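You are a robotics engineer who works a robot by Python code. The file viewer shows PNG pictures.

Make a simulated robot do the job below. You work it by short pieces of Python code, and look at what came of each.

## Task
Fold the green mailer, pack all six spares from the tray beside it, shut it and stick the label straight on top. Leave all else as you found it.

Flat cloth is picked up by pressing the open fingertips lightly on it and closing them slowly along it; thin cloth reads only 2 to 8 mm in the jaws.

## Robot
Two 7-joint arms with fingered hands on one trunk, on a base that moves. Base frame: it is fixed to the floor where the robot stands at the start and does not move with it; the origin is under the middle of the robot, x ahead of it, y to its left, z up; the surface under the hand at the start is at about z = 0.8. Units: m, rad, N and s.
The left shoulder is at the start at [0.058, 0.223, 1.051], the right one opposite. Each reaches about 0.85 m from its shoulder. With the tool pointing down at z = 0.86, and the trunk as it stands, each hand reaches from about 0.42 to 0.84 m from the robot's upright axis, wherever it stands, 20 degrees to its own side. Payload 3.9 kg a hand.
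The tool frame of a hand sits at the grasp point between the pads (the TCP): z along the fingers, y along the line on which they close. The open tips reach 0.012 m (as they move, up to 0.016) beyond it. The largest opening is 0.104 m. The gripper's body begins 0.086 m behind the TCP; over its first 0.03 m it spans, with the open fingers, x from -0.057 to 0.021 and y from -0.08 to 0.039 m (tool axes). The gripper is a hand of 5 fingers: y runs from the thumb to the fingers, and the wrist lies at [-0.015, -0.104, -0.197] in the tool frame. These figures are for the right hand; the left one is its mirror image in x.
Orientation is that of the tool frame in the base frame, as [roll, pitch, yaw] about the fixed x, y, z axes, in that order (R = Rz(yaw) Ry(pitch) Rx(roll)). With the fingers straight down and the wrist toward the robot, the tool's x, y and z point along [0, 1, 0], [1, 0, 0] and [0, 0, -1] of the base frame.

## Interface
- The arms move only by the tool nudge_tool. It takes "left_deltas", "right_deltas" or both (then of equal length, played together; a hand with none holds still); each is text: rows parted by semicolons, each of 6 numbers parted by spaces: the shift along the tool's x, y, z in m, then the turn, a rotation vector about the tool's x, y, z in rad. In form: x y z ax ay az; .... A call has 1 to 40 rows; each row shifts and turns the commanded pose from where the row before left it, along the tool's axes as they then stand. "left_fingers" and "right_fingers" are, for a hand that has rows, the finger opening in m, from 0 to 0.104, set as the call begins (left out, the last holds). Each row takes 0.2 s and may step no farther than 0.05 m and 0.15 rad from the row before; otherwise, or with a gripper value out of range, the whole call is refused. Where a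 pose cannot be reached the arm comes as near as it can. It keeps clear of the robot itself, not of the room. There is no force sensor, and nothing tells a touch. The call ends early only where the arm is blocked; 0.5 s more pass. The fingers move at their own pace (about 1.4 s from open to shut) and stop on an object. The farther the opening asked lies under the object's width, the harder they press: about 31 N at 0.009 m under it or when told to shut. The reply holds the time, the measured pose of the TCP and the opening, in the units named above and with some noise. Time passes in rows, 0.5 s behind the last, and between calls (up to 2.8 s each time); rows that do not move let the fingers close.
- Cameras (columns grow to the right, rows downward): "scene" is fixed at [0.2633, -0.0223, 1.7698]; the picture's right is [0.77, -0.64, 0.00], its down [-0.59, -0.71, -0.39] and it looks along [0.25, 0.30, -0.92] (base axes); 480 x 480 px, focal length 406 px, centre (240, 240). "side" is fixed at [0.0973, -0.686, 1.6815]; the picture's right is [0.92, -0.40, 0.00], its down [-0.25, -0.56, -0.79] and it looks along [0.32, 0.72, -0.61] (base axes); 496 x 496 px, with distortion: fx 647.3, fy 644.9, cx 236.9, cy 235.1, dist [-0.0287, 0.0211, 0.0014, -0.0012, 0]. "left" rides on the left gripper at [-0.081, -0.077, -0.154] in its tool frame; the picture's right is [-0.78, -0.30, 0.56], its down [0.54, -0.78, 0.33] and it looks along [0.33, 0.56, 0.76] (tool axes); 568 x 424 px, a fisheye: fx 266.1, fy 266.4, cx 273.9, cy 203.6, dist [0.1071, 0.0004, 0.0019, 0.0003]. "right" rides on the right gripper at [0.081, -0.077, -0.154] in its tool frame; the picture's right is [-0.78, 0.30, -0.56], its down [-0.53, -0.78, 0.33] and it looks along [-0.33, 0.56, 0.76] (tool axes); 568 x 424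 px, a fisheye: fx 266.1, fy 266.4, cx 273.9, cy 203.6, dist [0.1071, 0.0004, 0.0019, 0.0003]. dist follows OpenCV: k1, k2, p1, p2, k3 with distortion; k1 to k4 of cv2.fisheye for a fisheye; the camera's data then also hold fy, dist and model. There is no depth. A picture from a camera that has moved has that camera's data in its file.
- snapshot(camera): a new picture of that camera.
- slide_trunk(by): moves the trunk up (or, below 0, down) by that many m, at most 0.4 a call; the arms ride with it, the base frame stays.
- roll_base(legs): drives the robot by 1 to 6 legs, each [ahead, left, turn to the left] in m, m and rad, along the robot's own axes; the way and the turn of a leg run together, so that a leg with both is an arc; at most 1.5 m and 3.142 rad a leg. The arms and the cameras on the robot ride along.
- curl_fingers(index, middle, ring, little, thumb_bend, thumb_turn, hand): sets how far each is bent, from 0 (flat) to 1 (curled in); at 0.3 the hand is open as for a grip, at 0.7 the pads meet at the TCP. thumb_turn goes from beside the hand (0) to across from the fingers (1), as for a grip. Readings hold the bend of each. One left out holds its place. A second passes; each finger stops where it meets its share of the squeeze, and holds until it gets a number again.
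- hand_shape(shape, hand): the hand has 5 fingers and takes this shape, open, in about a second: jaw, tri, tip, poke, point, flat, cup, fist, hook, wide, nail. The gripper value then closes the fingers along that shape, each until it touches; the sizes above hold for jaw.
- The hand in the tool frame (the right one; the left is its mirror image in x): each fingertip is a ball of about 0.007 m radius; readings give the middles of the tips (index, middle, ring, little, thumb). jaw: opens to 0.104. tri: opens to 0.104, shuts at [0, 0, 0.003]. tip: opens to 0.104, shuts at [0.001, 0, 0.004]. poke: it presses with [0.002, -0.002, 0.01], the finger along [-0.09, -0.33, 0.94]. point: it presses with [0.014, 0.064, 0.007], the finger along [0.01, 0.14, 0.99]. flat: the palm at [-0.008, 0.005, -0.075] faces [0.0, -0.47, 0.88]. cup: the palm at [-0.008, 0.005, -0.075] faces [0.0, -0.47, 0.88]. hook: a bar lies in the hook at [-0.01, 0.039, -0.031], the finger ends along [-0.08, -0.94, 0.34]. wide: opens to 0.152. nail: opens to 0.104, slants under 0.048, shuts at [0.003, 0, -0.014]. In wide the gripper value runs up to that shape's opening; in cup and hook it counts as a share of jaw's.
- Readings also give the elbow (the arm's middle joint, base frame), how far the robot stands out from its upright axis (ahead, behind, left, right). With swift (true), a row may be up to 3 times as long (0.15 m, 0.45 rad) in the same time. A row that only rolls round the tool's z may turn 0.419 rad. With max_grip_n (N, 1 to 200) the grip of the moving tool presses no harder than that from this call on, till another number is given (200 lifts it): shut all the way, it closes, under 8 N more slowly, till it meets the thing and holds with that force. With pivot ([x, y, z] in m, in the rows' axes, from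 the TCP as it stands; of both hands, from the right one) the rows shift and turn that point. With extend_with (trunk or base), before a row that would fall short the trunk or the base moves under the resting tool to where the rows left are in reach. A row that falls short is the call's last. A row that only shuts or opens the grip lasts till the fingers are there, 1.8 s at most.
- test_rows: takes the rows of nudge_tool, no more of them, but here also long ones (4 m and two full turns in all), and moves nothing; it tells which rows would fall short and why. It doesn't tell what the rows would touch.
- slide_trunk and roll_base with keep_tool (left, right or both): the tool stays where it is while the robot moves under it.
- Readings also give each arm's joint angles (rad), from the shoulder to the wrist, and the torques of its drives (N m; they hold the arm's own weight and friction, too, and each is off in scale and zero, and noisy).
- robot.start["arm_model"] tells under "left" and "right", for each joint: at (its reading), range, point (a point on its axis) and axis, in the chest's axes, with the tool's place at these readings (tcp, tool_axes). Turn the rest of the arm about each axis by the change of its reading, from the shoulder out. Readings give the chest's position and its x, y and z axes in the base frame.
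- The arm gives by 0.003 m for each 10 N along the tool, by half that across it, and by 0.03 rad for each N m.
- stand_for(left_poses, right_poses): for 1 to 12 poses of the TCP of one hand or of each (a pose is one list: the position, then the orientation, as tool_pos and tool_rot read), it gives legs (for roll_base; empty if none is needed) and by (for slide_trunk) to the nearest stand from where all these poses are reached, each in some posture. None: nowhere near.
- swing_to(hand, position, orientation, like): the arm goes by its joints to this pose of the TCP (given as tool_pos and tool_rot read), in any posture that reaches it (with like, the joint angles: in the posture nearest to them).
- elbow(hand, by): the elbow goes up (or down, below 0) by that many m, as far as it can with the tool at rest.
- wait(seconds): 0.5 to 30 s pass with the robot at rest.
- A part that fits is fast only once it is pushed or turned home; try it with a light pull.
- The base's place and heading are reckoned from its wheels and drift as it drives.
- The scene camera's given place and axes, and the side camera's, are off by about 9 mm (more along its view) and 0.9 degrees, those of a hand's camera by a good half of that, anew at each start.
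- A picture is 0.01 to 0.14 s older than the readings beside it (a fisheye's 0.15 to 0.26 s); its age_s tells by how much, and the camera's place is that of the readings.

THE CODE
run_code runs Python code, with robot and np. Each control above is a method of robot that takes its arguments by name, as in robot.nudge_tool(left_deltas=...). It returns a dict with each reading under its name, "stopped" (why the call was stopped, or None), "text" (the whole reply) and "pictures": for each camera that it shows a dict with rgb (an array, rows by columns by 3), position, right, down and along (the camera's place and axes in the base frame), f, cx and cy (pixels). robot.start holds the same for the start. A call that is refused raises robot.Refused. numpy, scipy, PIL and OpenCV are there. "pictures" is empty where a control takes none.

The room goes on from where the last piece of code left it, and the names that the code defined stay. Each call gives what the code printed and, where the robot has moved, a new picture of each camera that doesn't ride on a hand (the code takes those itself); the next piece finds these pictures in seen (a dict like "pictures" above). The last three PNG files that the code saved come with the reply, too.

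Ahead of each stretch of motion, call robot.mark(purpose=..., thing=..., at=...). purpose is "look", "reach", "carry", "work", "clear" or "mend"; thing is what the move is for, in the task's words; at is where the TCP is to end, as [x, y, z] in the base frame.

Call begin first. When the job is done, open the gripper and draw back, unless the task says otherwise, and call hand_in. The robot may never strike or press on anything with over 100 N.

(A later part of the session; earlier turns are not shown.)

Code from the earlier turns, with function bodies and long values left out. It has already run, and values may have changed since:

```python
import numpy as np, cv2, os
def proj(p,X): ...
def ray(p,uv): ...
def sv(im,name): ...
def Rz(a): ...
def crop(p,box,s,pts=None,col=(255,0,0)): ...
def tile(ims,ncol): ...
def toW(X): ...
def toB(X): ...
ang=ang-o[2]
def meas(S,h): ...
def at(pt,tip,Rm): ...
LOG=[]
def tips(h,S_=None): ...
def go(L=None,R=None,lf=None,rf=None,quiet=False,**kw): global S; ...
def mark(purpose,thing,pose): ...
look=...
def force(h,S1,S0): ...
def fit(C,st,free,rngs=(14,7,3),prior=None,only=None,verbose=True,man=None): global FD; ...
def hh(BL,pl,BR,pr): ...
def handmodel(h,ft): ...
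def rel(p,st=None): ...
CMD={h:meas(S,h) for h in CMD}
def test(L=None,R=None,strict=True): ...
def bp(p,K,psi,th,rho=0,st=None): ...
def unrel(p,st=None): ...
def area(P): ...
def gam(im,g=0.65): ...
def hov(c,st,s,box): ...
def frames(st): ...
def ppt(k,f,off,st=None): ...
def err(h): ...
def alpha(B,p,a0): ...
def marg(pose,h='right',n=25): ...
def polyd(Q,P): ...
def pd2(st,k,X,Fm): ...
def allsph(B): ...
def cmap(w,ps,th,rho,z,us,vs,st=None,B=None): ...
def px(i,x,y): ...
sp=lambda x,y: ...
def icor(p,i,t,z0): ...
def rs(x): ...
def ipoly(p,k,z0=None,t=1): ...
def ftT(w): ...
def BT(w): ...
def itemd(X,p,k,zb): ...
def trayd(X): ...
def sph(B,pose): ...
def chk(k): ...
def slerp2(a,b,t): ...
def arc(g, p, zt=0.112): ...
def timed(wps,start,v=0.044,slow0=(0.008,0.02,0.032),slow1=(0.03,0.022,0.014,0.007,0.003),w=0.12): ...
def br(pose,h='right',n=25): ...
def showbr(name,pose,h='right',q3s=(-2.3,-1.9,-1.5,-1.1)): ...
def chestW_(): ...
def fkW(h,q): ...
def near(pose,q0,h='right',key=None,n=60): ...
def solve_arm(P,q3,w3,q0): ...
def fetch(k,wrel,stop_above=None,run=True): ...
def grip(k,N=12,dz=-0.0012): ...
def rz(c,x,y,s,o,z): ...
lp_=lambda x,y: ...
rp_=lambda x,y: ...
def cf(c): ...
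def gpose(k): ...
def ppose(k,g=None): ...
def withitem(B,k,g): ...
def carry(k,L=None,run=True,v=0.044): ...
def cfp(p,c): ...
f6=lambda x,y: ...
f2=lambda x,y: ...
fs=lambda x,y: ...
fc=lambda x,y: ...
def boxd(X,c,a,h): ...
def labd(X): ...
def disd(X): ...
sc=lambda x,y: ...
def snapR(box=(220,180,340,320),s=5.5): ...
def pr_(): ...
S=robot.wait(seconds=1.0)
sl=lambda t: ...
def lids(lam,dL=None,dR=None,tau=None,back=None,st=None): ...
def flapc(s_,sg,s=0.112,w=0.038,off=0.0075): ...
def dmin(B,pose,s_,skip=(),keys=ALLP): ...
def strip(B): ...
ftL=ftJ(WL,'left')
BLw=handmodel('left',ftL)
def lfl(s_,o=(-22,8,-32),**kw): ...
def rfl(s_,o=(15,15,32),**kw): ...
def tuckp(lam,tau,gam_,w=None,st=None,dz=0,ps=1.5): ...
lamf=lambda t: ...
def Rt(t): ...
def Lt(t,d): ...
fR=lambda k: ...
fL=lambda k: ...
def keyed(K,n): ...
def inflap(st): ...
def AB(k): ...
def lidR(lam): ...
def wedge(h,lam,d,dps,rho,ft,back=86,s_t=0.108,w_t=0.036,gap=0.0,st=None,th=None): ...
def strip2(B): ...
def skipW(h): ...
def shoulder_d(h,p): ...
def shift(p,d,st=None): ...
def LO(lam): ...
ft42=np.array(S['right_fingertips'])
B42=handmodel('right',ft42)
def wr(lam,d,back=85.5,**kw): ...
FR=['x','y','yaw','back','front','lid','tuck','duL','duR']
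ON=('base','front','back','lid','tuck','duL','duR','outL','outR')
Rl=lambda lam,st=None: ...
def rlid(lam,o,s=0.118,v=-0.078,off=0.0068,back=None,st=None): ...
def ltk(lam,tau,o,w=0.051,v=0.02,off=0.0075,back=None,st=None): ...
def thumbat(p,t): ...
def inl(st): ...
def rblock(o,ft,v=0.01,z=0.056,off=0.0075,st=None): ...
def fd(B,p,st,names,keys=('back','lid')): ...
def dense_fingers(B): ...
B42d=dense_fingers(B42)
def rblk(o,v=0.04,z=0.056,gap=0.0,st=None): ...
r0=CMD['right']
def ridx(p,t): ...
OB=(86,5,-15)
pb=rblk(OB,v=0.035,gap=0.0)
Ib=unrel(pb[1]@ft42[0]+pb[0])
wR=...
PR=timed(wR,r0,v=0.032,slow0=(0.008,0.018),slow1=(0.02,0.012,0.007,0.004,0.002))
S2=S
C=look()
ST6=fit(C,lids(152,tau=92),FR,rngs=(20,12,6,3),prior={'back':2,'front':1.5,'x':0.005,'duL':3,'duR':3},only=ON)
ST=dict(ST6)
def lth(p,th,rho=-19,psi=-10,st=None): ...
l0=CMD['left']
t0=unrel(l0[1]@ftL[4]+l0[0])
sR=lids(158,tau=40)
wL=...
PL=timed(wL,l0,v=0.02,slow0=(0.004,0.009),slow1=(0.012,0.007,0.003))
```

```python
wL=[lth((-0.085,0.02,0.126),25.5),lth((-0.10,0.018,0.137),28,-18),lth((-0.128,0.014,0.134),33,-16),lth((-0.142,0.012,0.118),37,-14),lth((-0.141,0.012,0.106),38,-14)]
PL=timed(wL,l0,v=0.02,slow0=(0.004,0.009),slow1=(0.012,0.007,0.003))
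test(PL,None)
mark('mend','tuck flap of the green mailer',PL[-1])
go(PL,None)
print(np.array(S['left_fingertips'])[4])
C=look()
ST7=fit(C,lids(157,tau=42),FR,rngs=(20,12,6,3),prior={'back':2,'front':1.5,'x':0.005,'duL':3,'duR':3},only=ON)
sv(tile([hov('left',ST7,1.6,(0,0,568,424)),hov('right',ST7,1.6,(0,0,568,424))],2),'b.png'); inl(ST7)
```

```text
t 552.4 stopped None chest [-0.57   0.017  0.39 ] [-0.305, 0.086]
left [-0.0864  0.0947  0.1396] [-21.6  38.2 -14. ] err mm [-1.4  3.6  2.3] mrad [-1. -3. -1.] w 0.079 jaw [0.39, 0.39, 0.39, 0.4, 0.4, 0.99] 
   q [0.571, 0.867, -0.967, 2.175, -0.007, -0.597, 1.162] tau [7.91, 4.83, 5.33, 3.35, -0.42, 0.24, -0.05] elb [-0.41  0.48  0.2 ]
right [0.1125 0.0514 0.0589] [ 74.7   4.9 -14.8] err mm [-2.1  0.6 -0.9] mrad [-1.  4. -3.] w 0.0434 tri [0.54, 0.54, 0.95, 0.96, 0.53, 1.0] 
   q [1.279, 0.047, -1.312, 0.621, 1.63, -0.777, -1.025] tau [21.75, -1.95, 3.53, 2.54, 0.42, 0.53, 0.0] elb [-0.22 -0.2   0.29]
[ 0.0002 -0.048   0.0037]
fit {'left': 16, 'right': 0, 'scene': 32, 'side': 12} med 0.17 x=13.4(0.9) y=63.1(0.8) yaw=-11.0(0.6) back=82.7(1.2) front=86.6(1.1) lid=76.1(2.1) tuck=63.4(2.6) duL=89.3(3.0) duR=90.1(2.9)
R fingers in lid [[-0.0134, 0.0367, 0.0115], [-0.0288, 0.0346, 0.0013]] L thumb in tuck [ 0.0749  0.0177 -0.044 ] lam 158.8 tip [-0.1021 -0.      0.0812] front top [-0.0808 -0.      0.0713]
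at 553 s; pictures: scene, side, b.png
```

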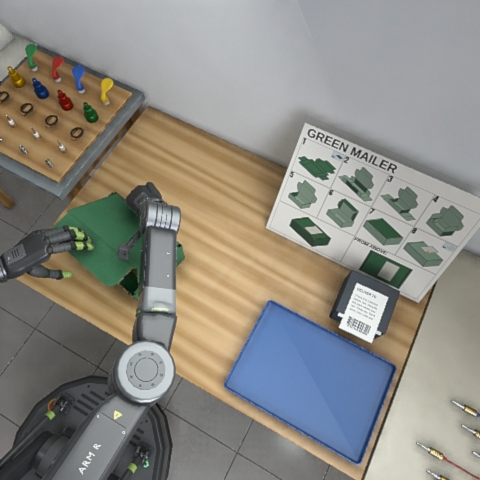

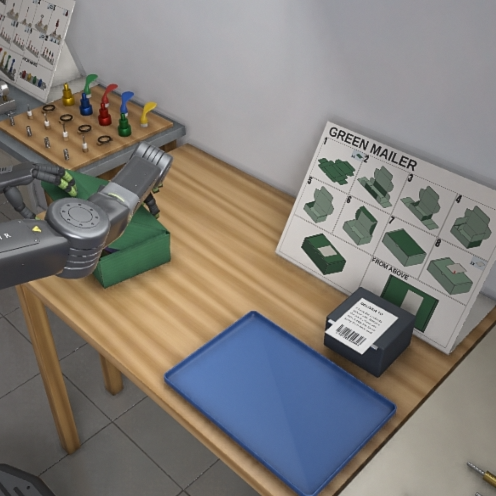

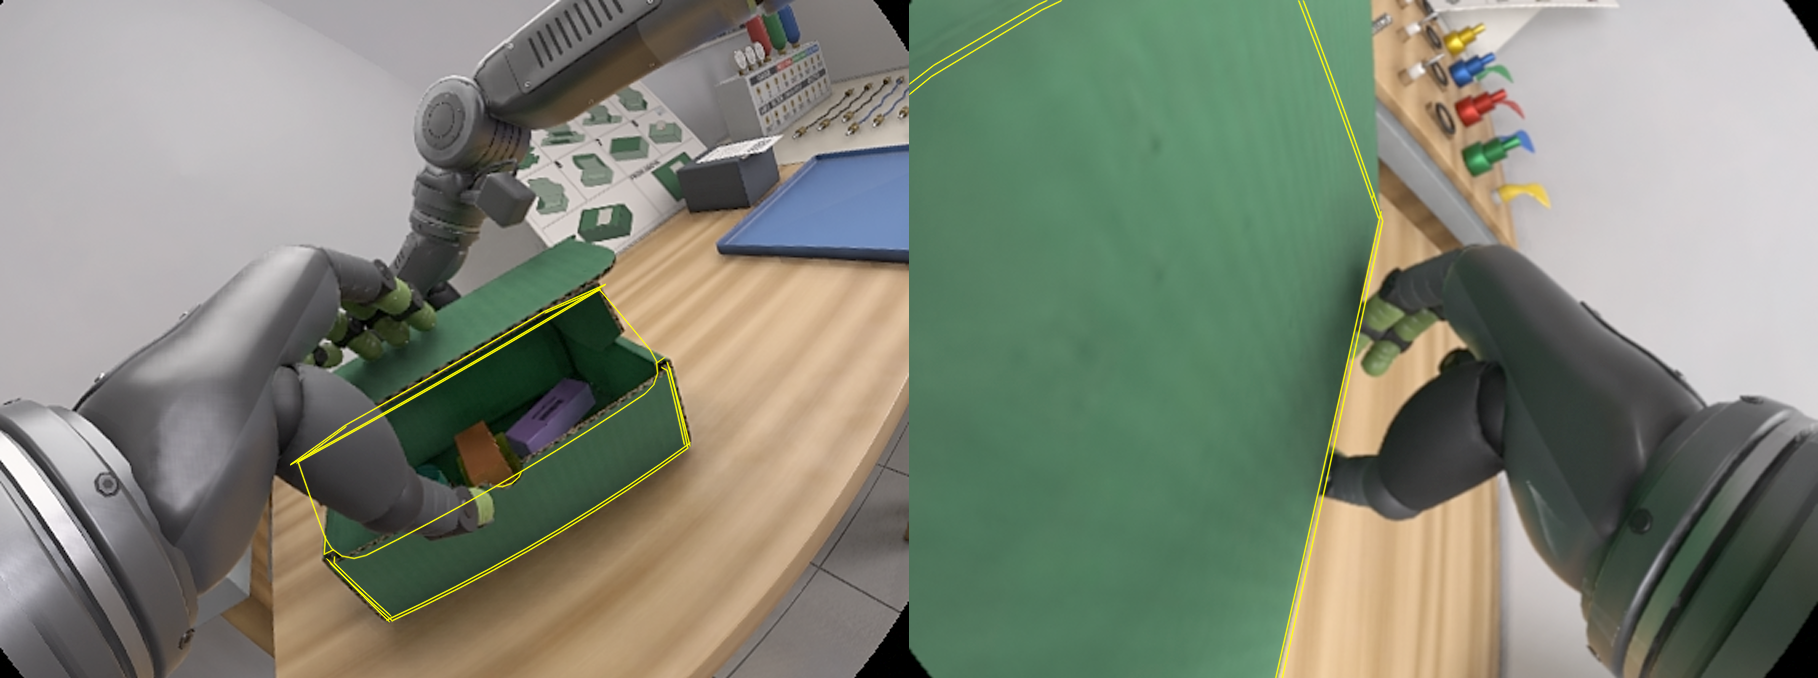

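```python
s_=lids(147,tau=39,st=dict(ST7,back=83.5,front=86.1,yaw=-11.3))
ST8=fit(C,s_,FR,rngs=(16,10,6,3),prior={'back':1.5,'front':1.5,'x':0.003,'duL':3,'duR':3,'tuck':5},only=ON); inl(ST8)
sv(tile([hov('left',ST8,1.6,(0,0,568,424)),hov('right',ST8,1.6,(0,0,568,424))],2),'b.png')
sv(tile([hov('scene',ST8,5,(40,170,200,310)),hov('side',ST8,5,(30,160,190,300))],2),'a.png')
Fm=frames(ST8); print(((tips('left')-Fm['tuck'][1])@Fm['tuck'][0]-[0.2975,0,0]).round(4)); print(unrel(tips('left'),ST8).round(4))
print(dmin({k:v for k,v in B42.items() if k not in('index','index_tip','thumb','thumb_tip')},meas(S,'right'),ST8))
```

```text
fit {'left': 23, 'right': 0, 'scene': 39, 'side': 19} med 0.2 x=13.2(0.8) y=63.6(0.7) yaw=-10.7(0.4) back=84.0(0.7) front=86.6(0.9) lid=60.9(1.1) tuck=39.2(1.7) duL=89.2(3.0) duR=89.2(1.0)
R fingers in lid [[-0.0176, 0.0357, 0.0069], [-0.0301, 0.0336, -0.0067]] L thumb in tuck [0.1035 0.0181 0.0428] lam 144.9 tip [-0.1033 -0.      0.1525] front top [-0.0808 -0.      0.0713]
[[ 0.0284 -0.0013 -0.0118]
 [ 0.0222  0.014  -0.0083]
 [ 0.0187  0.0301 -0.0085]
 [ 0.0217  0.0486 -0.0158]
 [ 0.1035  0.0181  0.0428]]
[[-0.0676 -0.0013  0.1669]
 [-0.0612  0.014   0.1638]
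 [-0.0577  0.0301  0.1643]
 [-0.0612  0.0486  0.1714]
 [-0.1387  0.0181  0.1071]]
(0.0078, 'cam', 'tuck')
at 553 s; pictures: b.png, a.png
```

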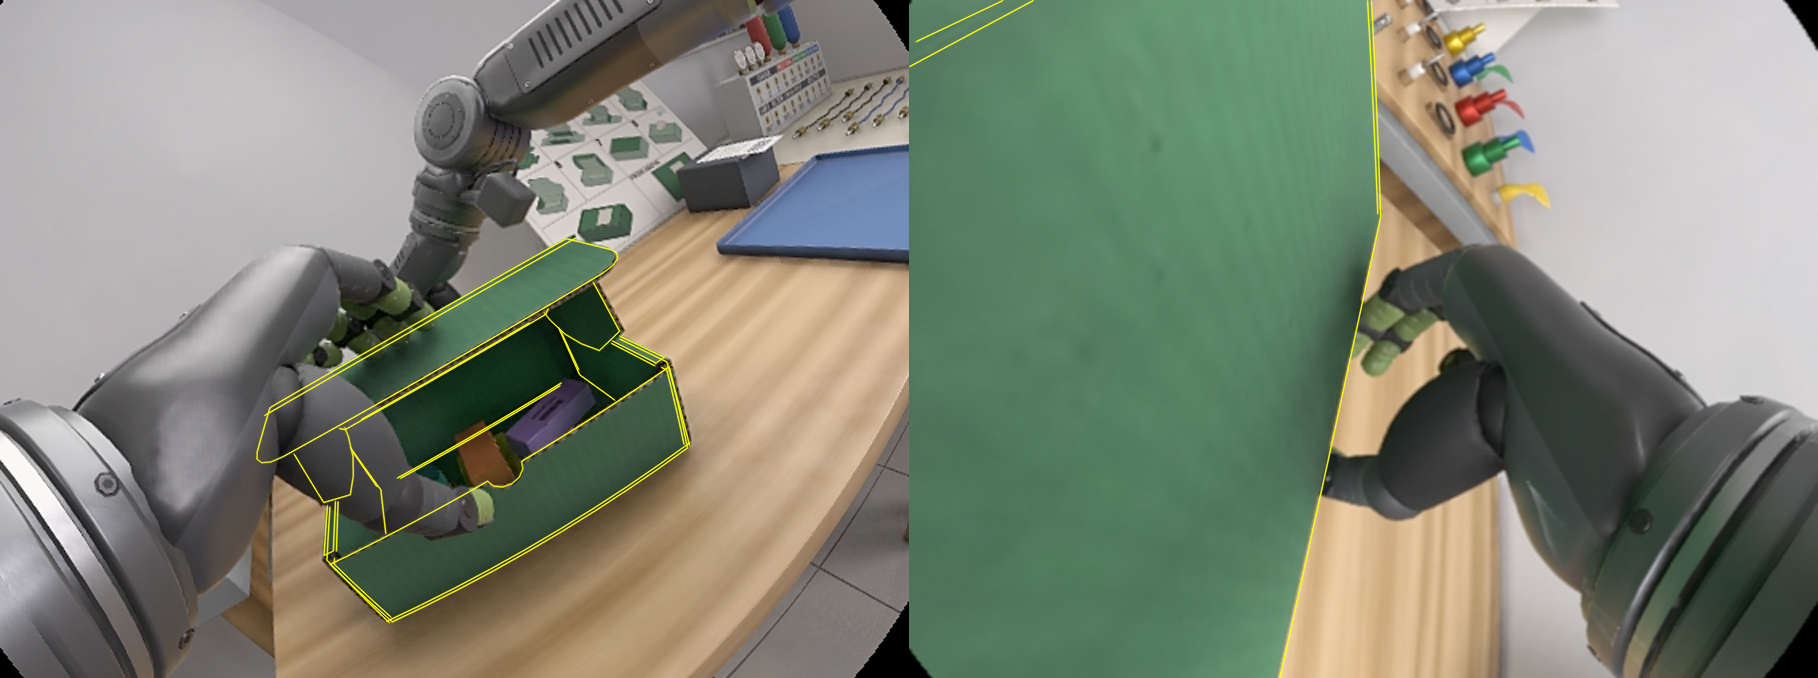

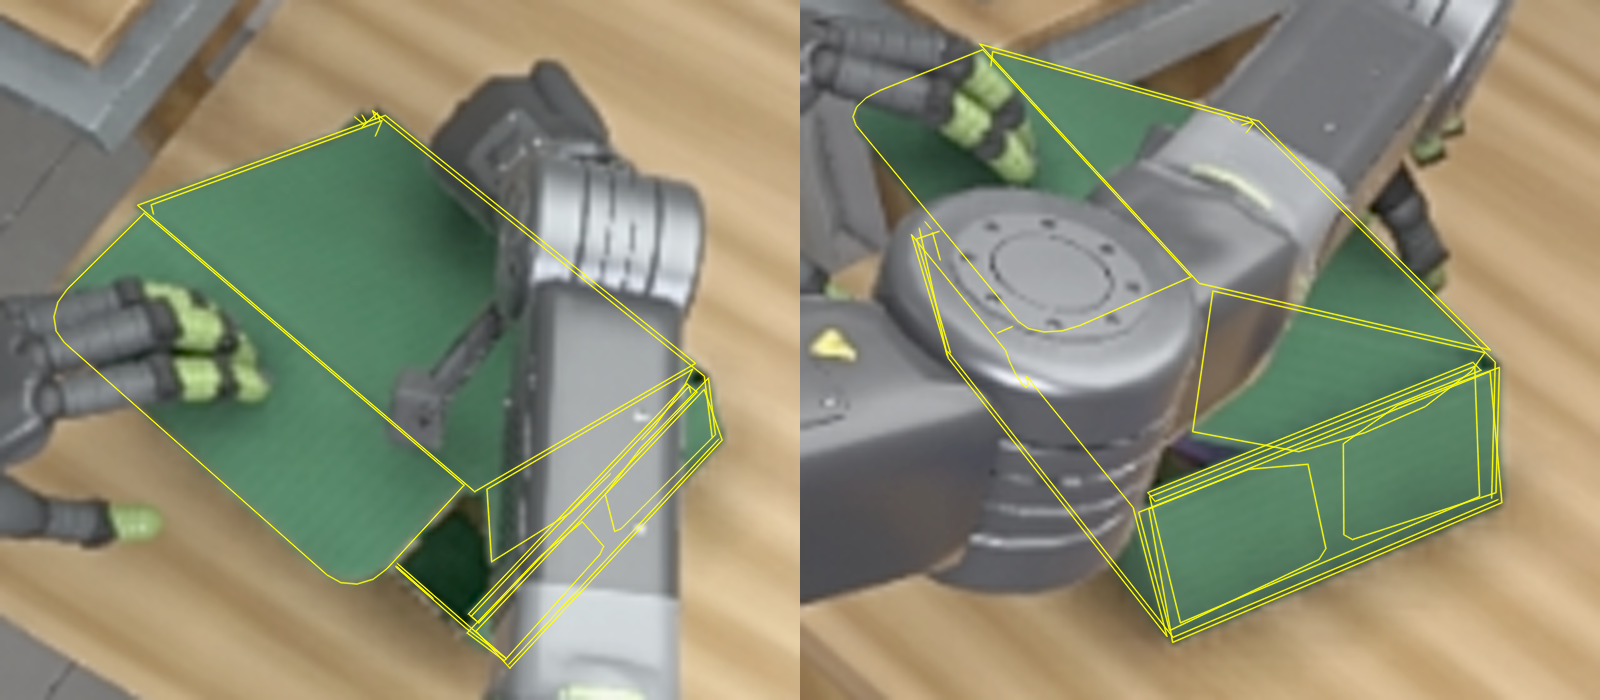

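```python
ST=dict(ST8); lam1=ST['back']+ST['lid']
def lfk(lam,tau,w,o,v=0.012,off=0.0072,st=None):
    s_=lids(lam,tau=tau,st=st); Fm=frames(s_); n=-Fm['tuck'][0][:,2]
    p=bp(ppt('tuck',(0.2975+w,v),off,s_),ftL[1],*o,st=s_); dz=min(((ftL[:4]-ftL[1])@p[1].T)@n)
    return (p[0]-n*dz,p[1])
def strip4(B): return {k:(v[:-1] if k in('index','middle','ring','little') else v) for k,v in B.items()}
SK=[(n+'_tip','tuck') for n in('index','middle','ring','little')]
OF=(0,42,-9)
Fm=frames(ST); Tc=ftL@CMD['left'][1].T+CMD['left'][0]; print('cmd in tuck',((Tc-Fm['tuck'][1])@Fm['tuck'][0]-[0.2975,0,0]).round(4)[:4].tolist())
K=[(145,39,0.027,0.15),(145,39,0.037,0.5),(145,41,0.045,0.85),(145,48,0.046,1),(145,57,0.045,1),(145,66,0.0438,1),(145.2,75,0.0426,1),(145.5,84,0.0414,1),(146,92,0.0403,1),(146.5,98,0.0395,1),(147,101,0.039,1),(150,101,0.0386,1),(155,101,0.038,1),(160,101,0.037,1),(163,101,0.0365,1)]
o0=np.array([-10.6,38,-14])
PLk=[]
for lam,tau,w,t in K:
    a=lfk(lam,tau,w,o0+(np.array(OF)-o0)*t); s_=lids(lam,tau=tau); PLk.append(a); Fm=frames(s_); T=ftL@a[1].T+a[0]
    print(lam,tau,unrel(T[1]).round(3),'th',unrel(T[4]).round(3),(-((T[:4]-Fm['tuck'][1])@Fm['tuck'][0])[:,2]*1000).round(0),dmin(strip4(BLw),a,s_,SK),hh(BLw,a,B42,CMD['right'])[0],round(marg(a,'left')[0],2))
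test(PLk,None,strict=False)
```

```text
cmd in tuck [[0.0264, -0.0049, -0.0096], [0.0207, 0.0105, -0.0054], [0.0166, 0.0273, -0.0056], [0.0218, 0.0475, -0.0153]]
145 39 [-0.066  0.012  0.162] th [-0.144  0.014  0.106] [11.  7.  8. 17.] (0.0168, 'ring_tip', 'lid') 0.058 0.32
145 39 [-0.076  0.012  0.161] th [-0.152  0.009  0.103] [11.  7.  8. 18.] (0.0194, 'middle', 'tuck') 0.062 0.27
145 41 [-0.084  0.012  0.159] th [-0.158  0.004  0.099] [10.  7.  9. 19.] (0.0195, 'middle', 'tuck') 0.065 0.25
145 48 [-0.085  0.012  0.154] th [-0.158  0.001  0.093] [10.  7.  9. 21.] (0.0196, 'middle', 'tuck') 0.067 0.26
145 57 [-0.083  0.012  0.147] th [-0.156  0.001  0.086] [10.  7.  9. 22.] (0.0191, 'middle', 'tuck') 0.067 0.28
145 66 [-0.08   0.012  0.14 ] th [-0.153  0.001  0.079] [11.  7.  9. 23.] (0.0181, 'middle', 'tuck') 0.067 0.3
145.2 75 [-0.076  0.012  0.134] th [-0.149  0.001  0.073] [11.  7.  9. 23.] (0.0166, 'middle', 'tuck') 0.067 0.33
145.5 84 [-0.072  0.012  0.129] th [-0.145  0.001  0.068] [11.  7.  8. 23.] (0.0145, 'middle', 'tuck') 0.067 0.35
146 92 [-0.068  0.012  0.124] th [-0.14   0.001  0.063] [10.  7.  8. 23.] (0.0122, 'middle', 'tuck') 0.068 0.37
146.5 98 [-0.064  0.012  0.121] th [-0.137  0.001  0.06 ] [10.  7.  8. 22.] (0.0103, 'middle', 'tuck') 0.068 0.39
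147 101 [-0.063  0.012  0.119] th [-0.136  0.001  0.058] [10.  7.  8. 22.] (0.0092, 'middle', 'tuck') 0.068 0.4
150 101 [-0.065  0.012  0.112] th [-0.138  0.001  0.051] [10.  7.  8. 22.] (0.0082, 'middle', 'tuck') 0.072 0.41
155 101 [-0.068  0.012  0.099] th [-0.141  0.001  0.038] [10.  7.  8. 21.] (0.0064, 'middle', 'tuck') 0.079 0.44
160 101 [-0.07   0.012  0.087] th [-0.142  0.001  0.026] [10.  7.  8. 20.] (0.0047, 'middle', 'tuck') 0.087 0.47
163 101 [-0.07   0.012  0.079] th [-0.143  0.001  0.018] [10.  7.  8. 20.] (0.0036, 'middle', 'tuck') 0.091 0.49
every row is in reach
at 553 s; pictures: scene, side
```

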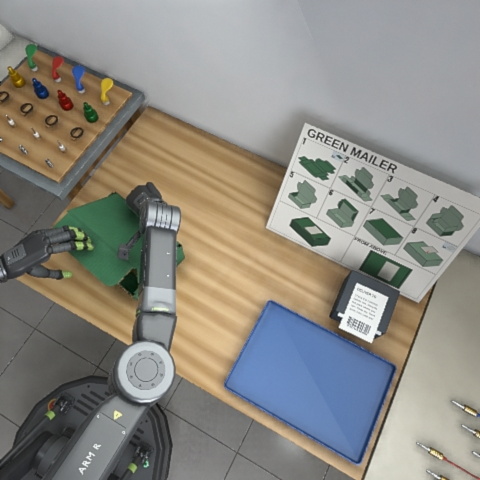

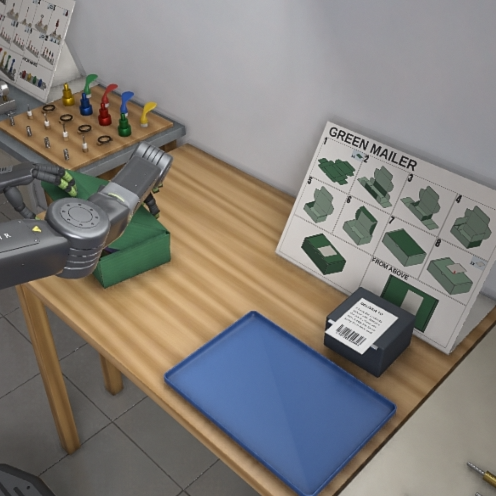

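```python
def lf2(lam,tau,w,t=1): return shift(lfk(lam,tau,w,o0+(np.array(OF)-o0)*t,v=0.01,off=0.0052),(0.003*(tau-39)/62,0,0))
PL=[lf2(*k) for k in K[:11]]
test(PL,None)
mark('work','tuck flap of the green mailer',PL[-1])
S3=S
go(PL,None)
print(force('left',S,S3),np.array(S['left_fingertips']).tolist())
C=look()
ST9=fit(C,lids(148,tau=98,st=dict(ST,x=ST['x']+0.003)),FR,rngs=(20,12,6,3),prior={'back':1.5,'front':1.5,'x':0.004,'duL':3,'duR':3},only=ON); inl(ST9)
sv(tile([hov('left',ST9,1.6,(0,0,568,424)),gam(crop(C['left'],(0,0,568,424),1.6),0.75)],2),'b.png')
Fm=frames(ST9); print(((tips('left')-Fm['tuck'][1])@Fm['tuck'][0]-[0.2975,0,0]).round(4)[:4].tolist())
```

```text
t 555.2 stopped None chest [-0.572  0.017  0.39 ] [-0.305, 0.086]
left [-0.0862  0.0848  0.0921] [-11.3  42.4  -8.7] err mm [-4.3  3.4  1. ] mrad [ 2. -7. -6.] w 0.0766 jaw [0.39, 0.42, 0.4, 0.4, 0.4, 0.99] 
   q [0.325, 0.632, -0.913, 2.114, -0.51, -0.792, 1.251] tau [7.9, 3.93, 5.52, 3.11, -0.69, -0.19, 0.0] elb [-0.44  0.42  0.13]
right [0.1144 0.0517 0.06  ] [ 74.5   5.  -14.8] err mm [-0.3  0.9  0.2] mrad [ 0.  3. -7.] w 0.0435 tri [0.53, 0.54, 0.95, 0.96, 0.53, 1.0] 
   q [1.279, 0.042, -1.311, 0.611, 1.63, -0.775, -1.028] tau [21.57, -2.83, 2.97, 2.99, 0.6, -0.03, 0.13] elb [-0.22 -0.2   0.29]
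[0.3 1.5 0.3] [[-0.0056, 0.0467, 0.0034], [0.0109, 0.0426, 0.003], [0.0271, 0.0467, 0.0001], [0.0418, 0.047, -0.014], [0.0001, -0.0478, 0.0029]]
fit {'left': 9, 'right': 0, 'scene': 19, 'side': 11} med 0.09 x=16.8(1.0) y=58.1(0.9) yaw=-13.8(0.5) back=84.2(1.0) front=87.0(1.2) lid=73.9(1.8) tuck=61.6(4.1) duL=89.2(3.0) duR=89.7(2.0)
R fingers in lid [[-0.0116, 0.0459, 0.0109], [-0.0261, 0.0449, 0.0011]] L thumb in tuck [ 0.1092 -0.0005 -0.0007] lam 158.1 tip [-0.1052  0.      0.0854] front top [-0.0802  0.      0.0713]
[[0.0147, -0.0031, -0.0054], [0.0192, 0.0132, -0.0036], [0.0157, 0.0297, -0.0047], [0.0165, 0.046, -0.0169]]
at 555 s; pictures: scene, side, b.png
```

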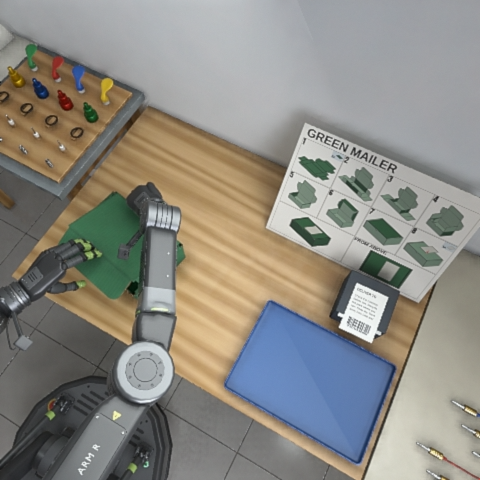

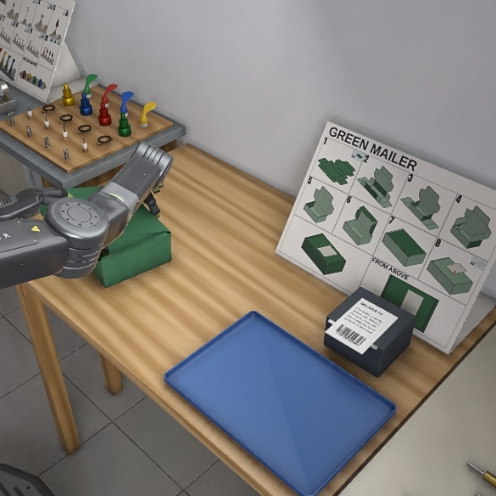

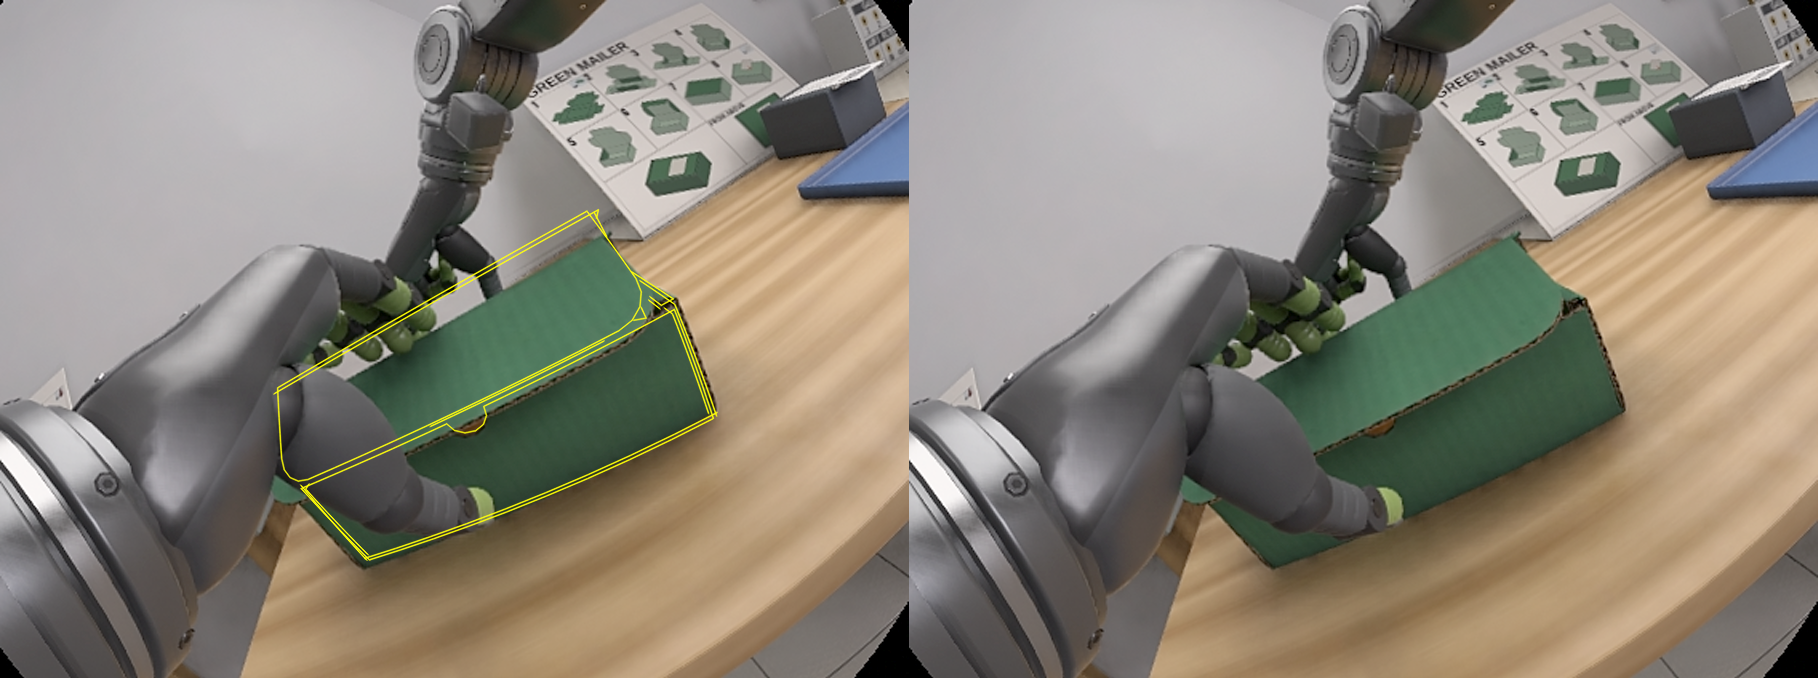

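```python
s_=lids(162,tau=50,st=dict(ST8,x=0.015))
ST9=fit(C,s_,FR,rngs=(14,8,5,3),prior={'back':1.5,'front':1.5,'x':0.004,'y':0.003,'yaw':1.5,'duL':3,'duR':3},only=ON); inl(ST9)
Fm=frames(ST9); print(((tips('left')-Fm['tuck'][1])@Fm['tuck'][0]-[0.2975,0,0]).round(4)[:4].tolist())
sv(tile([hov('left',ST9,2.6,(150,120,470,380)),hov('scene',ST9,4.8,(30,170,200,310))],2),'b.png')
sv(tile([gam(crop(C['left'],(220,270,330,360),8),0.75),gam(crop(C['scene'],(30,255,110,310),12),0.75)],2),'a.png')
```

```text
fit {'left': 15, 'right': 0, 'scene': 41, 'side': 15} med 0.17 x=14.7(0.7) y=62.1(0.7) yaw=-10.7(0.3) back=83.5(1.0) front=86.2(1.0) lid=80.3(1.5) tuck=38.3(2.8) duL=89.2(3.0) duR=88.9(3.0)
R fingers in lid [[-0.0145, 0.0373, 0.0107], [-0.0299, 0.0354, 0.0024]] L thumb in tuck [0.0925 0.0035 0.0218] lam 163.8 tip [-0.1194  0.      0.0883] front top [-0.0812  0.      0.0712]
[[0.004, -0.0029, -0.0114], [0.007, 0.0135, -0.0079], [0.0031, 0.0299, -0.0097], [0.0068, 0.0466, -0.0207]]
at 555 s; pictures: b.png, a.png
```

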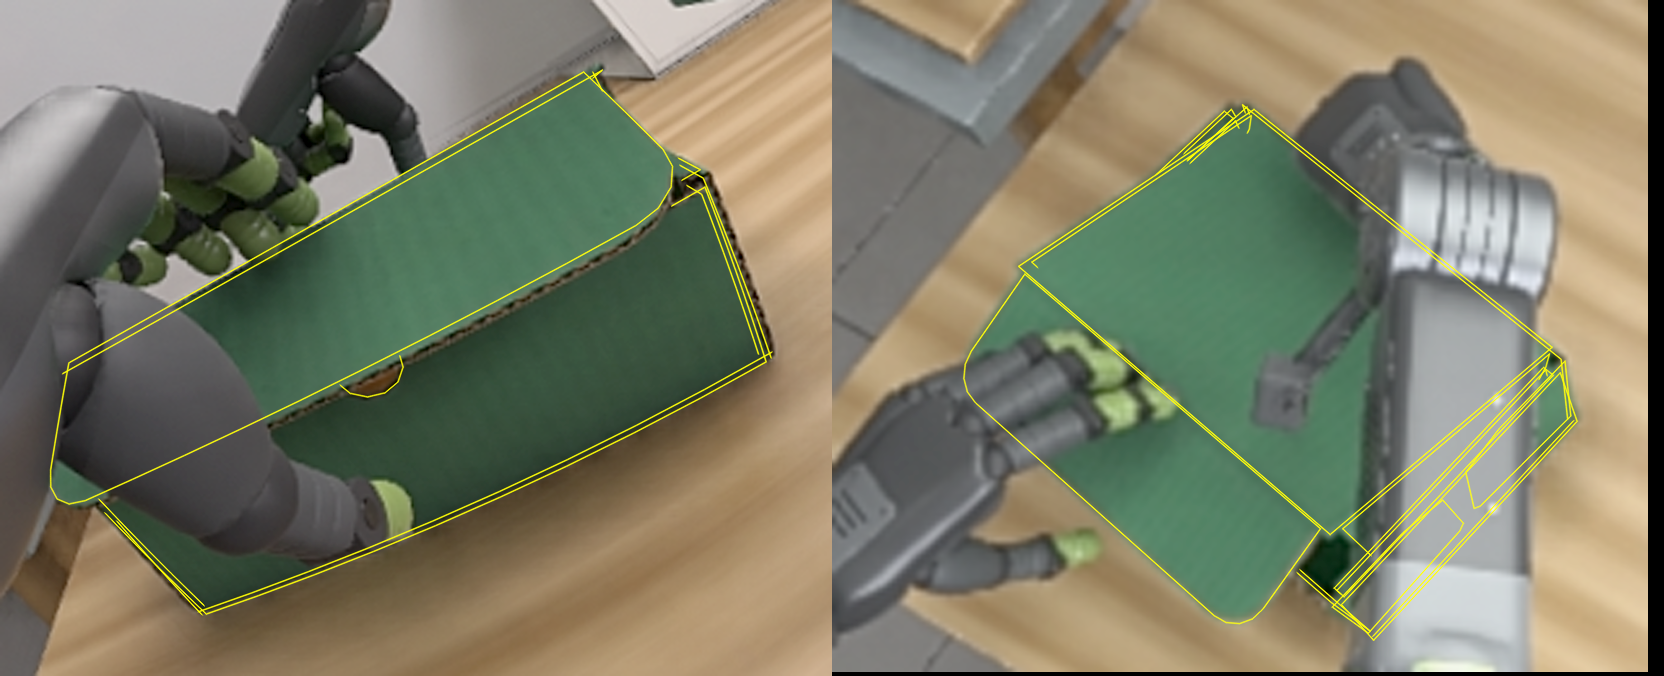

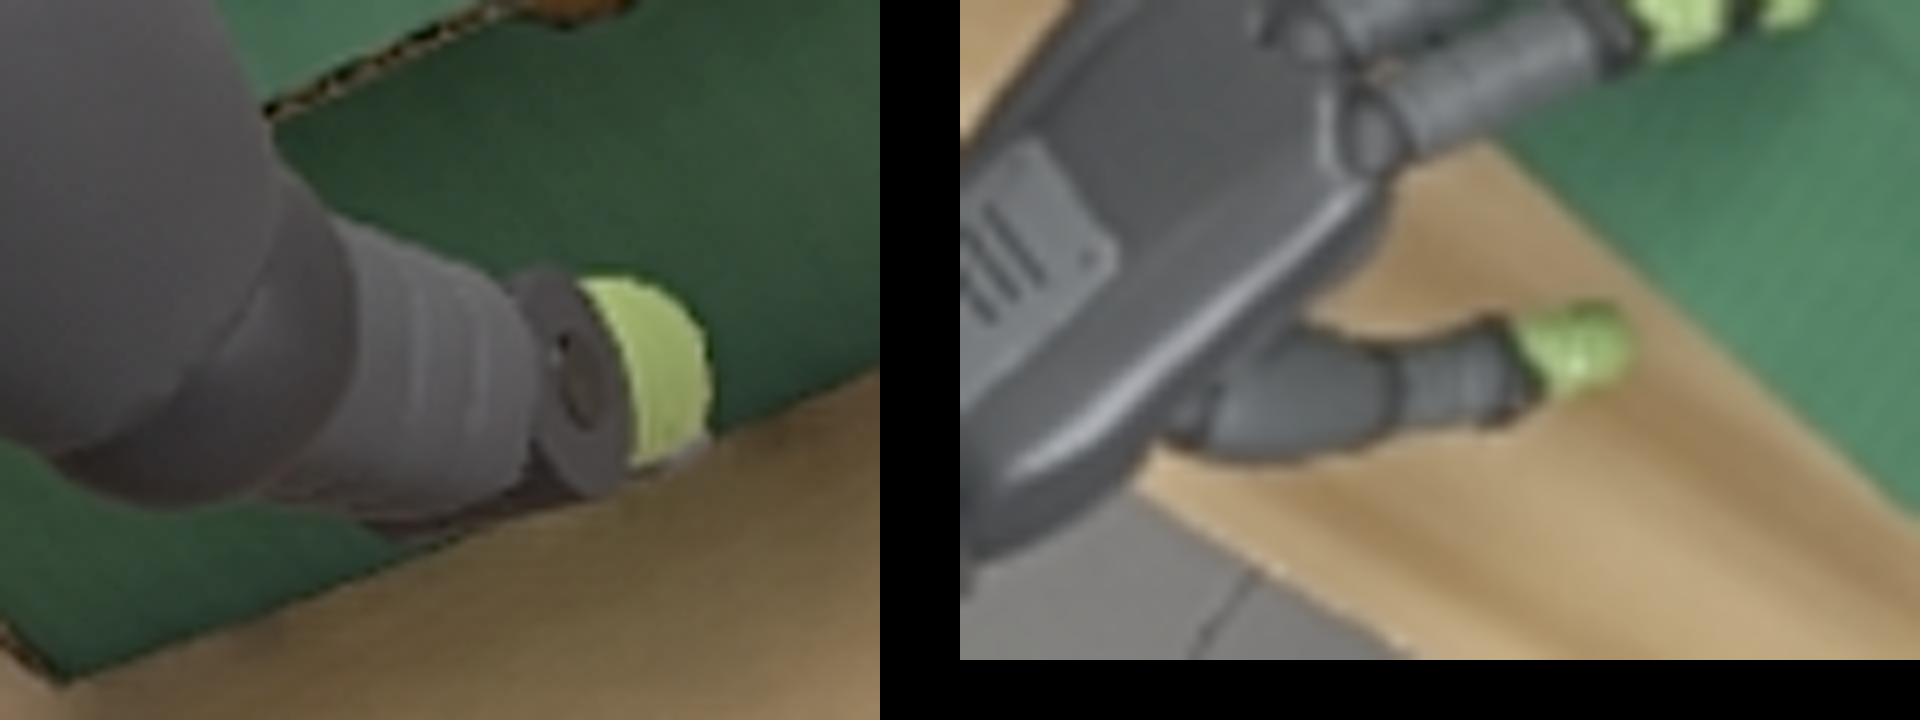

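```python
ST=dict(ST9)
p=C['left']; P0,R0=meas(S,'left')
o=(toW(p['position'])[0]-P0)@R0
def tray_(uv):
    d=ray(p,np.array([uv],float))[0]; return (Rz(-ang)@d)@R0
print('cam',o.round(4),'tip px',proj(p,toB(tips('left')[4])).round(1),proj(p,toB(tips('left')[:4])).round(1).tolist())
d=tray_((290.8,317.0))
for x in(-0.007,-0.008,-0.009,-0.010): print(x,(o+d*(x-o[0])/d[0]).round(4))
for k in LOG[-400:]:
    pass
seenb={}
for k in LOG:
    for h in('left','right'):
        if h+'_bend' in k and k[h+'_bend'][5]>0.95: seenb[(k[h+'_shape'],k[h+'_bend'][4])]=k[h+'_fingertips'][4]
for k in sorted(seenb,key=lambda x:x[1])[:14]: print(k,seenb[k])
```

```text
cam [-0.0835 -0.0762 -0.1548] tip px [[295.9 319.5]] [[262.4, 201.5], [248.2, 216.0], [230.7, 221.0], [206.7, 224.9]]
-0.007 [-0.007  -0.0485 -0.0154]
-0.008 [-0.008  -0.0489 -0.0172]
-0.009 [-0.009  -0.0493 -0.019 ]
-0.01 [-0.01   -0.0496 -0.0208]
('fingers', 0.0) [0.0, -0.0833, -0.015]
('wide', 0.0) [-0.0011, -0.0781, -0.0108]
('jaw', 0.3) [0.0, -0.0604, 0.0011]
('jaw', 0.33) [0.0001, -0.0596, 0.0017]
('jaw', 0.35) [0.0004, -0.0589, 0.0007]
('tri', 0.35) [0.0002, -0.0586, 0.0012]
('tri', 0.36) [-0.0001, -0.0518, 0.003]
('wide', 0.37) [-0.0001, -0.051, 0.0026]
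('jaw', 0.38) [0.0, -0.0477, 0.0029]
('wide', 0.38) [-0.0001, -0.051, 0.0026]
('tri', 0.38) [-0.0003, -0.0489, 0.0029]
('jaw', 0.39) [-0.001, -0.0515, 0.0022]
('tri', 0.39) [0.0001, -0.0477, 0.0031]
('jaw', 0.4) [0.0001, -0.0478, 0.0029]
at 555 s; pictures: none, as the robot has not moved
```

```python
ftS=ftL.copy(); ftS[4]=[0,-0.0604,0.0011]; BS=handmodel('left',ftS)
STu=dict(ST,x=0.0135,yaw=-10.9,y=0.063)
def lsc(u,z,th,v=0.008,rho=-6,psi=0): return bp((u,v,z),ftS[4],psi,th,rho,st=STu)
def capl(a):
    T=unrel(ftS@a[1].T+a[0],STu)[:4]; H=ppt('lid',(0.1478,0),0,STu); d=T-H; r=np.hypot(d[:,0],d[:,2])
    return np.degrees(np.arctan2(d[:,2],-d[:,0])-np.arcsin(0.0082/r)).min()
def noslip(ut,zt):
    H=ppt('lid',(0.1478,0),0,STu); d=np.hypot(ut-H[0],zt-H[2]); tau=np.arccos(np.clip((d*d-0.1497**2-0.065**2)/(2*0.1497*0.065),-1,1))
    return np.degrees(np.arctan2(zt-H[2],H[0]-ut)+np.arctan2(0.065*np.sin(tau),0.1497+0.065*np.cos(tau))),np.degrees(tau)
l0=CMD['left']; print('cmd',unrel(ftS@l0[1].T+l0[0],STu).round(3).tolist(),'err',(Rz(-np.radians(STu['yaw']))@err('left')).round(4))
KS=[(-0.140,0.052,38),(-0.140,0.061,31.5),(-0.138,0.071,25),(-0.134,0.078,20),(-0.127,0.080,19.5),(-0.119,0.0805,22),(-0.109,0.081,23.5),(-0.098,0.082,24),(-0.087,0.083,23.5),(-0.078,0.084,22.5),(-0.072,0.0845,21.5),(-0.070,0.0845,21)]
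for u,z,th in KS:
    a=lsc(u,z,th); lag=np.interp(u,[-0.126,-0.10,-0.07],[0,0.006,0.008]); ns=noslip(u+0.0065-lag,z+0.009)
    print(u,z,th,'mid',unrel(a[1]@ftS[1]+a[0],STu).round(3),'cap %.1f'%capl(a),'noslip %.1f tau %.0f'%ns,hh(BS,a,B42,CMD['right']),round(marg(a,'left')[0],2),dmin({k:v for k,v in BS.items() if k in('thumb','thumb_tip','palm')},a,lids(180-ns[0],tau=max(ns[1],38),st=STu),keys=('front',))[0])
```

```text
cmd [[-0.061, -0.006, 0.121], [-0.058, 0.01, 0.118], [-0.059, 0.028, 0.12], [-0.07, 0.045, 0.13], [-0.141, -0.0, 0.05]] err [-0.0048  0.0025  0.001 ]
-0.14 0.052 38 mid [-0.053  0.019  0.115] cap 14.5 noslip -2.6 tau 0 (0.067, 'index', 'cam') 0.41 0.0506
-0.14 0.061 31.5 mid [-0.046  0.019  0.114] cap 14.7 noslip -0.2 tau 0 (0.063, 'index', 'cam') 0.4 0.0501
-0.138 0.071 25 mid [-0.039  0.019  0.113] cap 15.1 noslip 2.4 tau 0 (0.061, 'index', 'cam') 0.42 0.0476
-0.134 0.078 20 mid [-0.032  0.019  0.111] cap 15.2 noslip 9.5 tau 17 (0.059, 'index', 'cam') 0.46 0.044
-0.127 0.08 19.5 mid [-0.024  0.019  0.112] cap 16.6 noslip 15.7 tau 36 (0.057, 'index', 'cam') 0.48 0.0375
-0.119 0.0805 22 mid [-0.018  0.019  0.117] cap 20.0 noslip 19.2 tau 47 (0.056, 'index', 'cam') 0.49 0.0298
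-0.109 0.081 23.5 mid [-0.009  0.019  0.12 ] cap 23.3 noslip 22.5 tau 58 (0.053, 'index', 'palm') 0.52 0.0204
-0.098 0.082 24 mid [0.002 0.019 0.122] cap 26.8 noslip 25.6 tau 69 (0.042, 'index', 'palm') 0.55 0.0112
-0.087 0.083 23.5 mid [0.013 0.019 0.122] cap 30.3 noslip 28.7 tau 80 (0.031, 'index', 'palm') 0.59 0.005
-0.078 0.084 22.5 mid [0.023 0.019 0.121] cap 33.3 noslip 30.9 tau 88 (0.022, 'index', 'palm') 0.64 0.0052
-0.072 0.0845 21.5 mid [0.029 0.019 0.12 ] cap 35.3 noslip 32.1 tau 93 (0.015, 'index', 'palm') 0.67 0.0076
-0.07 0.0845 21 mid [0.032 0.019 0.119] cap 35.8 noslip 32.5 tau 95 (0.013, 'index', 'palm') 0.68 0.0087
at 555 s; pictures: none, as the robot has not moved
```

```python
mark('mend','tuck flap of the green mailer',lsc(-0.069,0.0845,21))
S=robot.curl_fingers(hand='left',index=0.43,middle=0.43,ring=0.43,little=0.43,thumb_bend=0.3); LOG.append({k:v for k,v in S.items() if k!='pictures'})
print(S['left_bend'],S['left_fingertips'],S['left_shape'])
ftS=np.array(S['left_fingertips']); ftS[1,1]=max(ftS[1,1],ftS[0,1]); BS=handmodel('left',ftS)
KS=[(-0.139,0.053,38.5),(-0.139,0.061,32.5),(-0.137,0.070,26.5),(-0.133,0.077,22),(-0.127,0.080,21),(-0.119,0.0805,23),(-0.109,0.081,24.7),(-0.098,0.082,25.2),(-0.087,0.083,24.8),(-0.078,0.084,24),(-0.072,0.0845,23),(-0.069,0.0845,22.5)]
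PL=[lsc(*k) for k in KS]
for (u,z,th),a in zip(KS,PL):
    lag=np.interp(u,[-0.126,-0.10,-0.07],[0,0.006,0.008]); ns=noslip(u+0.0065-lag,z+0.009)
    print(u,z,th,'mid',unrel(a[1]@ftS[1]+a[0],STu).round(3),'cap %.1f'%capl(a),'noslip %.1f tau %.0f'%ns,hh(BS,a,B42,CMD['right'])[0])
assert abs(ftS[4,1]+0.06)<0.004 and abs(ftS[0,1]-0.042)<0.003 and hh(BS,PL[-1],B42,CMD['right'])[0]>0.01
test(PL,None)
go(PL,None)
print(S['left_bend'],S['left_fingertips'])
C=look()
ST10=fit(C,lids(147,tau=93,st=dict(STu,x=0.0155)),FR,rngs=(20,12,6,3),prior={'back':1.5,'front':1.5,'x':0.004,'y':0.003,'yaw':1.5,'duL':3,'duR':3},only=ON); inl(ST10)
sv(tile([hov('left',ST10,1.6,(0,0,568,424)),gam(crop(C['left'],(0,0,568,424),1.6),0.75)],2),'b.png')
```

```text
[0.43, 0.41, 0.42, 0.44, 0.33, 0.99] [[-0.0059, 0.0419, 0.0037], [0.0095, 0.0454, 0.0032], [0.0277, 0.0438, -0.0001], [0.0418, 0.043, -0.0134], [0.0023, -0.0586, 0.0015]] fingers
-0.139 0.053 38.5 mid [-0.056  0.015  0.116] cap 13.7 noslip -2.4 tau 0 0.067
-0.139 0.061 32.5 mid [-0.05   0.015  0.115] cap 14.0 noslip -0.2 tau 0 0.063
-0.137 0.07 26.5 mid [-0.043  0.015  0.114] cap 14.6 noslip 2.1 tau 0 0.06
-0.133 0.077 22 mid [-0.036  0.015  0.114] cap 15.3 noslip 10.5 tau 21 0.058
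-0.127 0.08 21 mid [-0.029  0.015  0.115] cap 16.7 noslip 15.7 tau 36 0.056
-0.119 0.0805 23 mid [-0.022  0.015  0.119] cap 19.4 noslip 19.2 tau 47 0.054
-0.109 0.081 24.7 mid [-0.013  0.015  0.122] cap 22.4 noslip 22.5 tau 58 0.052
-0.098 0.082 25.2 mid [-0.003  0.015  0.124] cap 25.6 noslip 25.6 tau 69 0.046
-0.087 0.083 24.8 mid [0.008 0.015 0.124] cap 28.7 noslip 28.7 tau 80 0.035
-0.078 0.084 24 mid [0.018 0.015 0.124] cap 31.5 noslip 30.9 tau 88 0.025
-0.072 0.0845 23 mid [0.025 0.015 0.123] cap 33.3 noslip 32.1 tau 93 0.019
-0.069 0.0845 22.5 mid [0.028 0.015 0.122] cap 34.2 noslip 32.6 tau 96 0.015
t 559.6 stopped None chest [-0.571  0.016  0.389] [-0.305, 0.086]
left [-0.002   0.0735  0.1097] [-11.1  22.6  -6. ] err mm [-1.3  1.8  1.2] mrad [-0. -1. -3.] w 0.0859 fingers [0.42, 0.43, 0.43, 0.44, 0.37, 1.0] 
   q [0.761, 0.503, -0.953, 1.874, 0.183, -1.084, 0.93] tau [13.15, 1.75, 6.28, 2.93, -0.94, 0.6, -0.06] elb [-0.33  0.38  0.18]
right [0.1136 0.0519 0.0592] [ 74.5   4.9 -14.7] err mm [-1.   1.1 -0.6] mrad [ 0.  6. -6.] w 0.0419 tri [0.54, 0.54, 0.95, 0.96, 0.55, 1.0] 
   q [1.279, 0.047, -1.312, 0.621, 1.63, -0.775, -1.025] tau [21.04, -1.69, 2.99, 3.05, 0.44, 0.4, 0.06] elb [-0.22 -0.2   0.29]
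[0.42, 0.43, 0.43, 0.44, 0.37, 1.0] [[-0.0059, 0.0438, 0.0045], [0.0102, 0.0431, 0.0015], [0.0289, 0.0433, 0.0005], [0.0418, 0.043, -0.0134], [0.0032, -0.0564, 0.0011]]
fit {'left': 20, 'right': 0, 'scene': 30, 'side': 11} med 0.3 x=13.8(0.7) y=63.0(0.7) yaw=-11.1(0.3) back=83.8(1.3) front=85.6(0.5) lid=56.0(1.8) tuck=78.9(2.4) duL=89.2(3.0) duR=88.9(3.0)
R fingers in lid [[-0.0179, 0.0376, 0.0052], [-0.029, 0.0356, -0.0094]] L thumb in tuck [0.0811 0.0103 0.0387] lam 139.8 tip [-0.0808  0.      0.127 ] front top [-0.082   0.      0.0712]
at 560 s; pictures: scene, side, b.png
```

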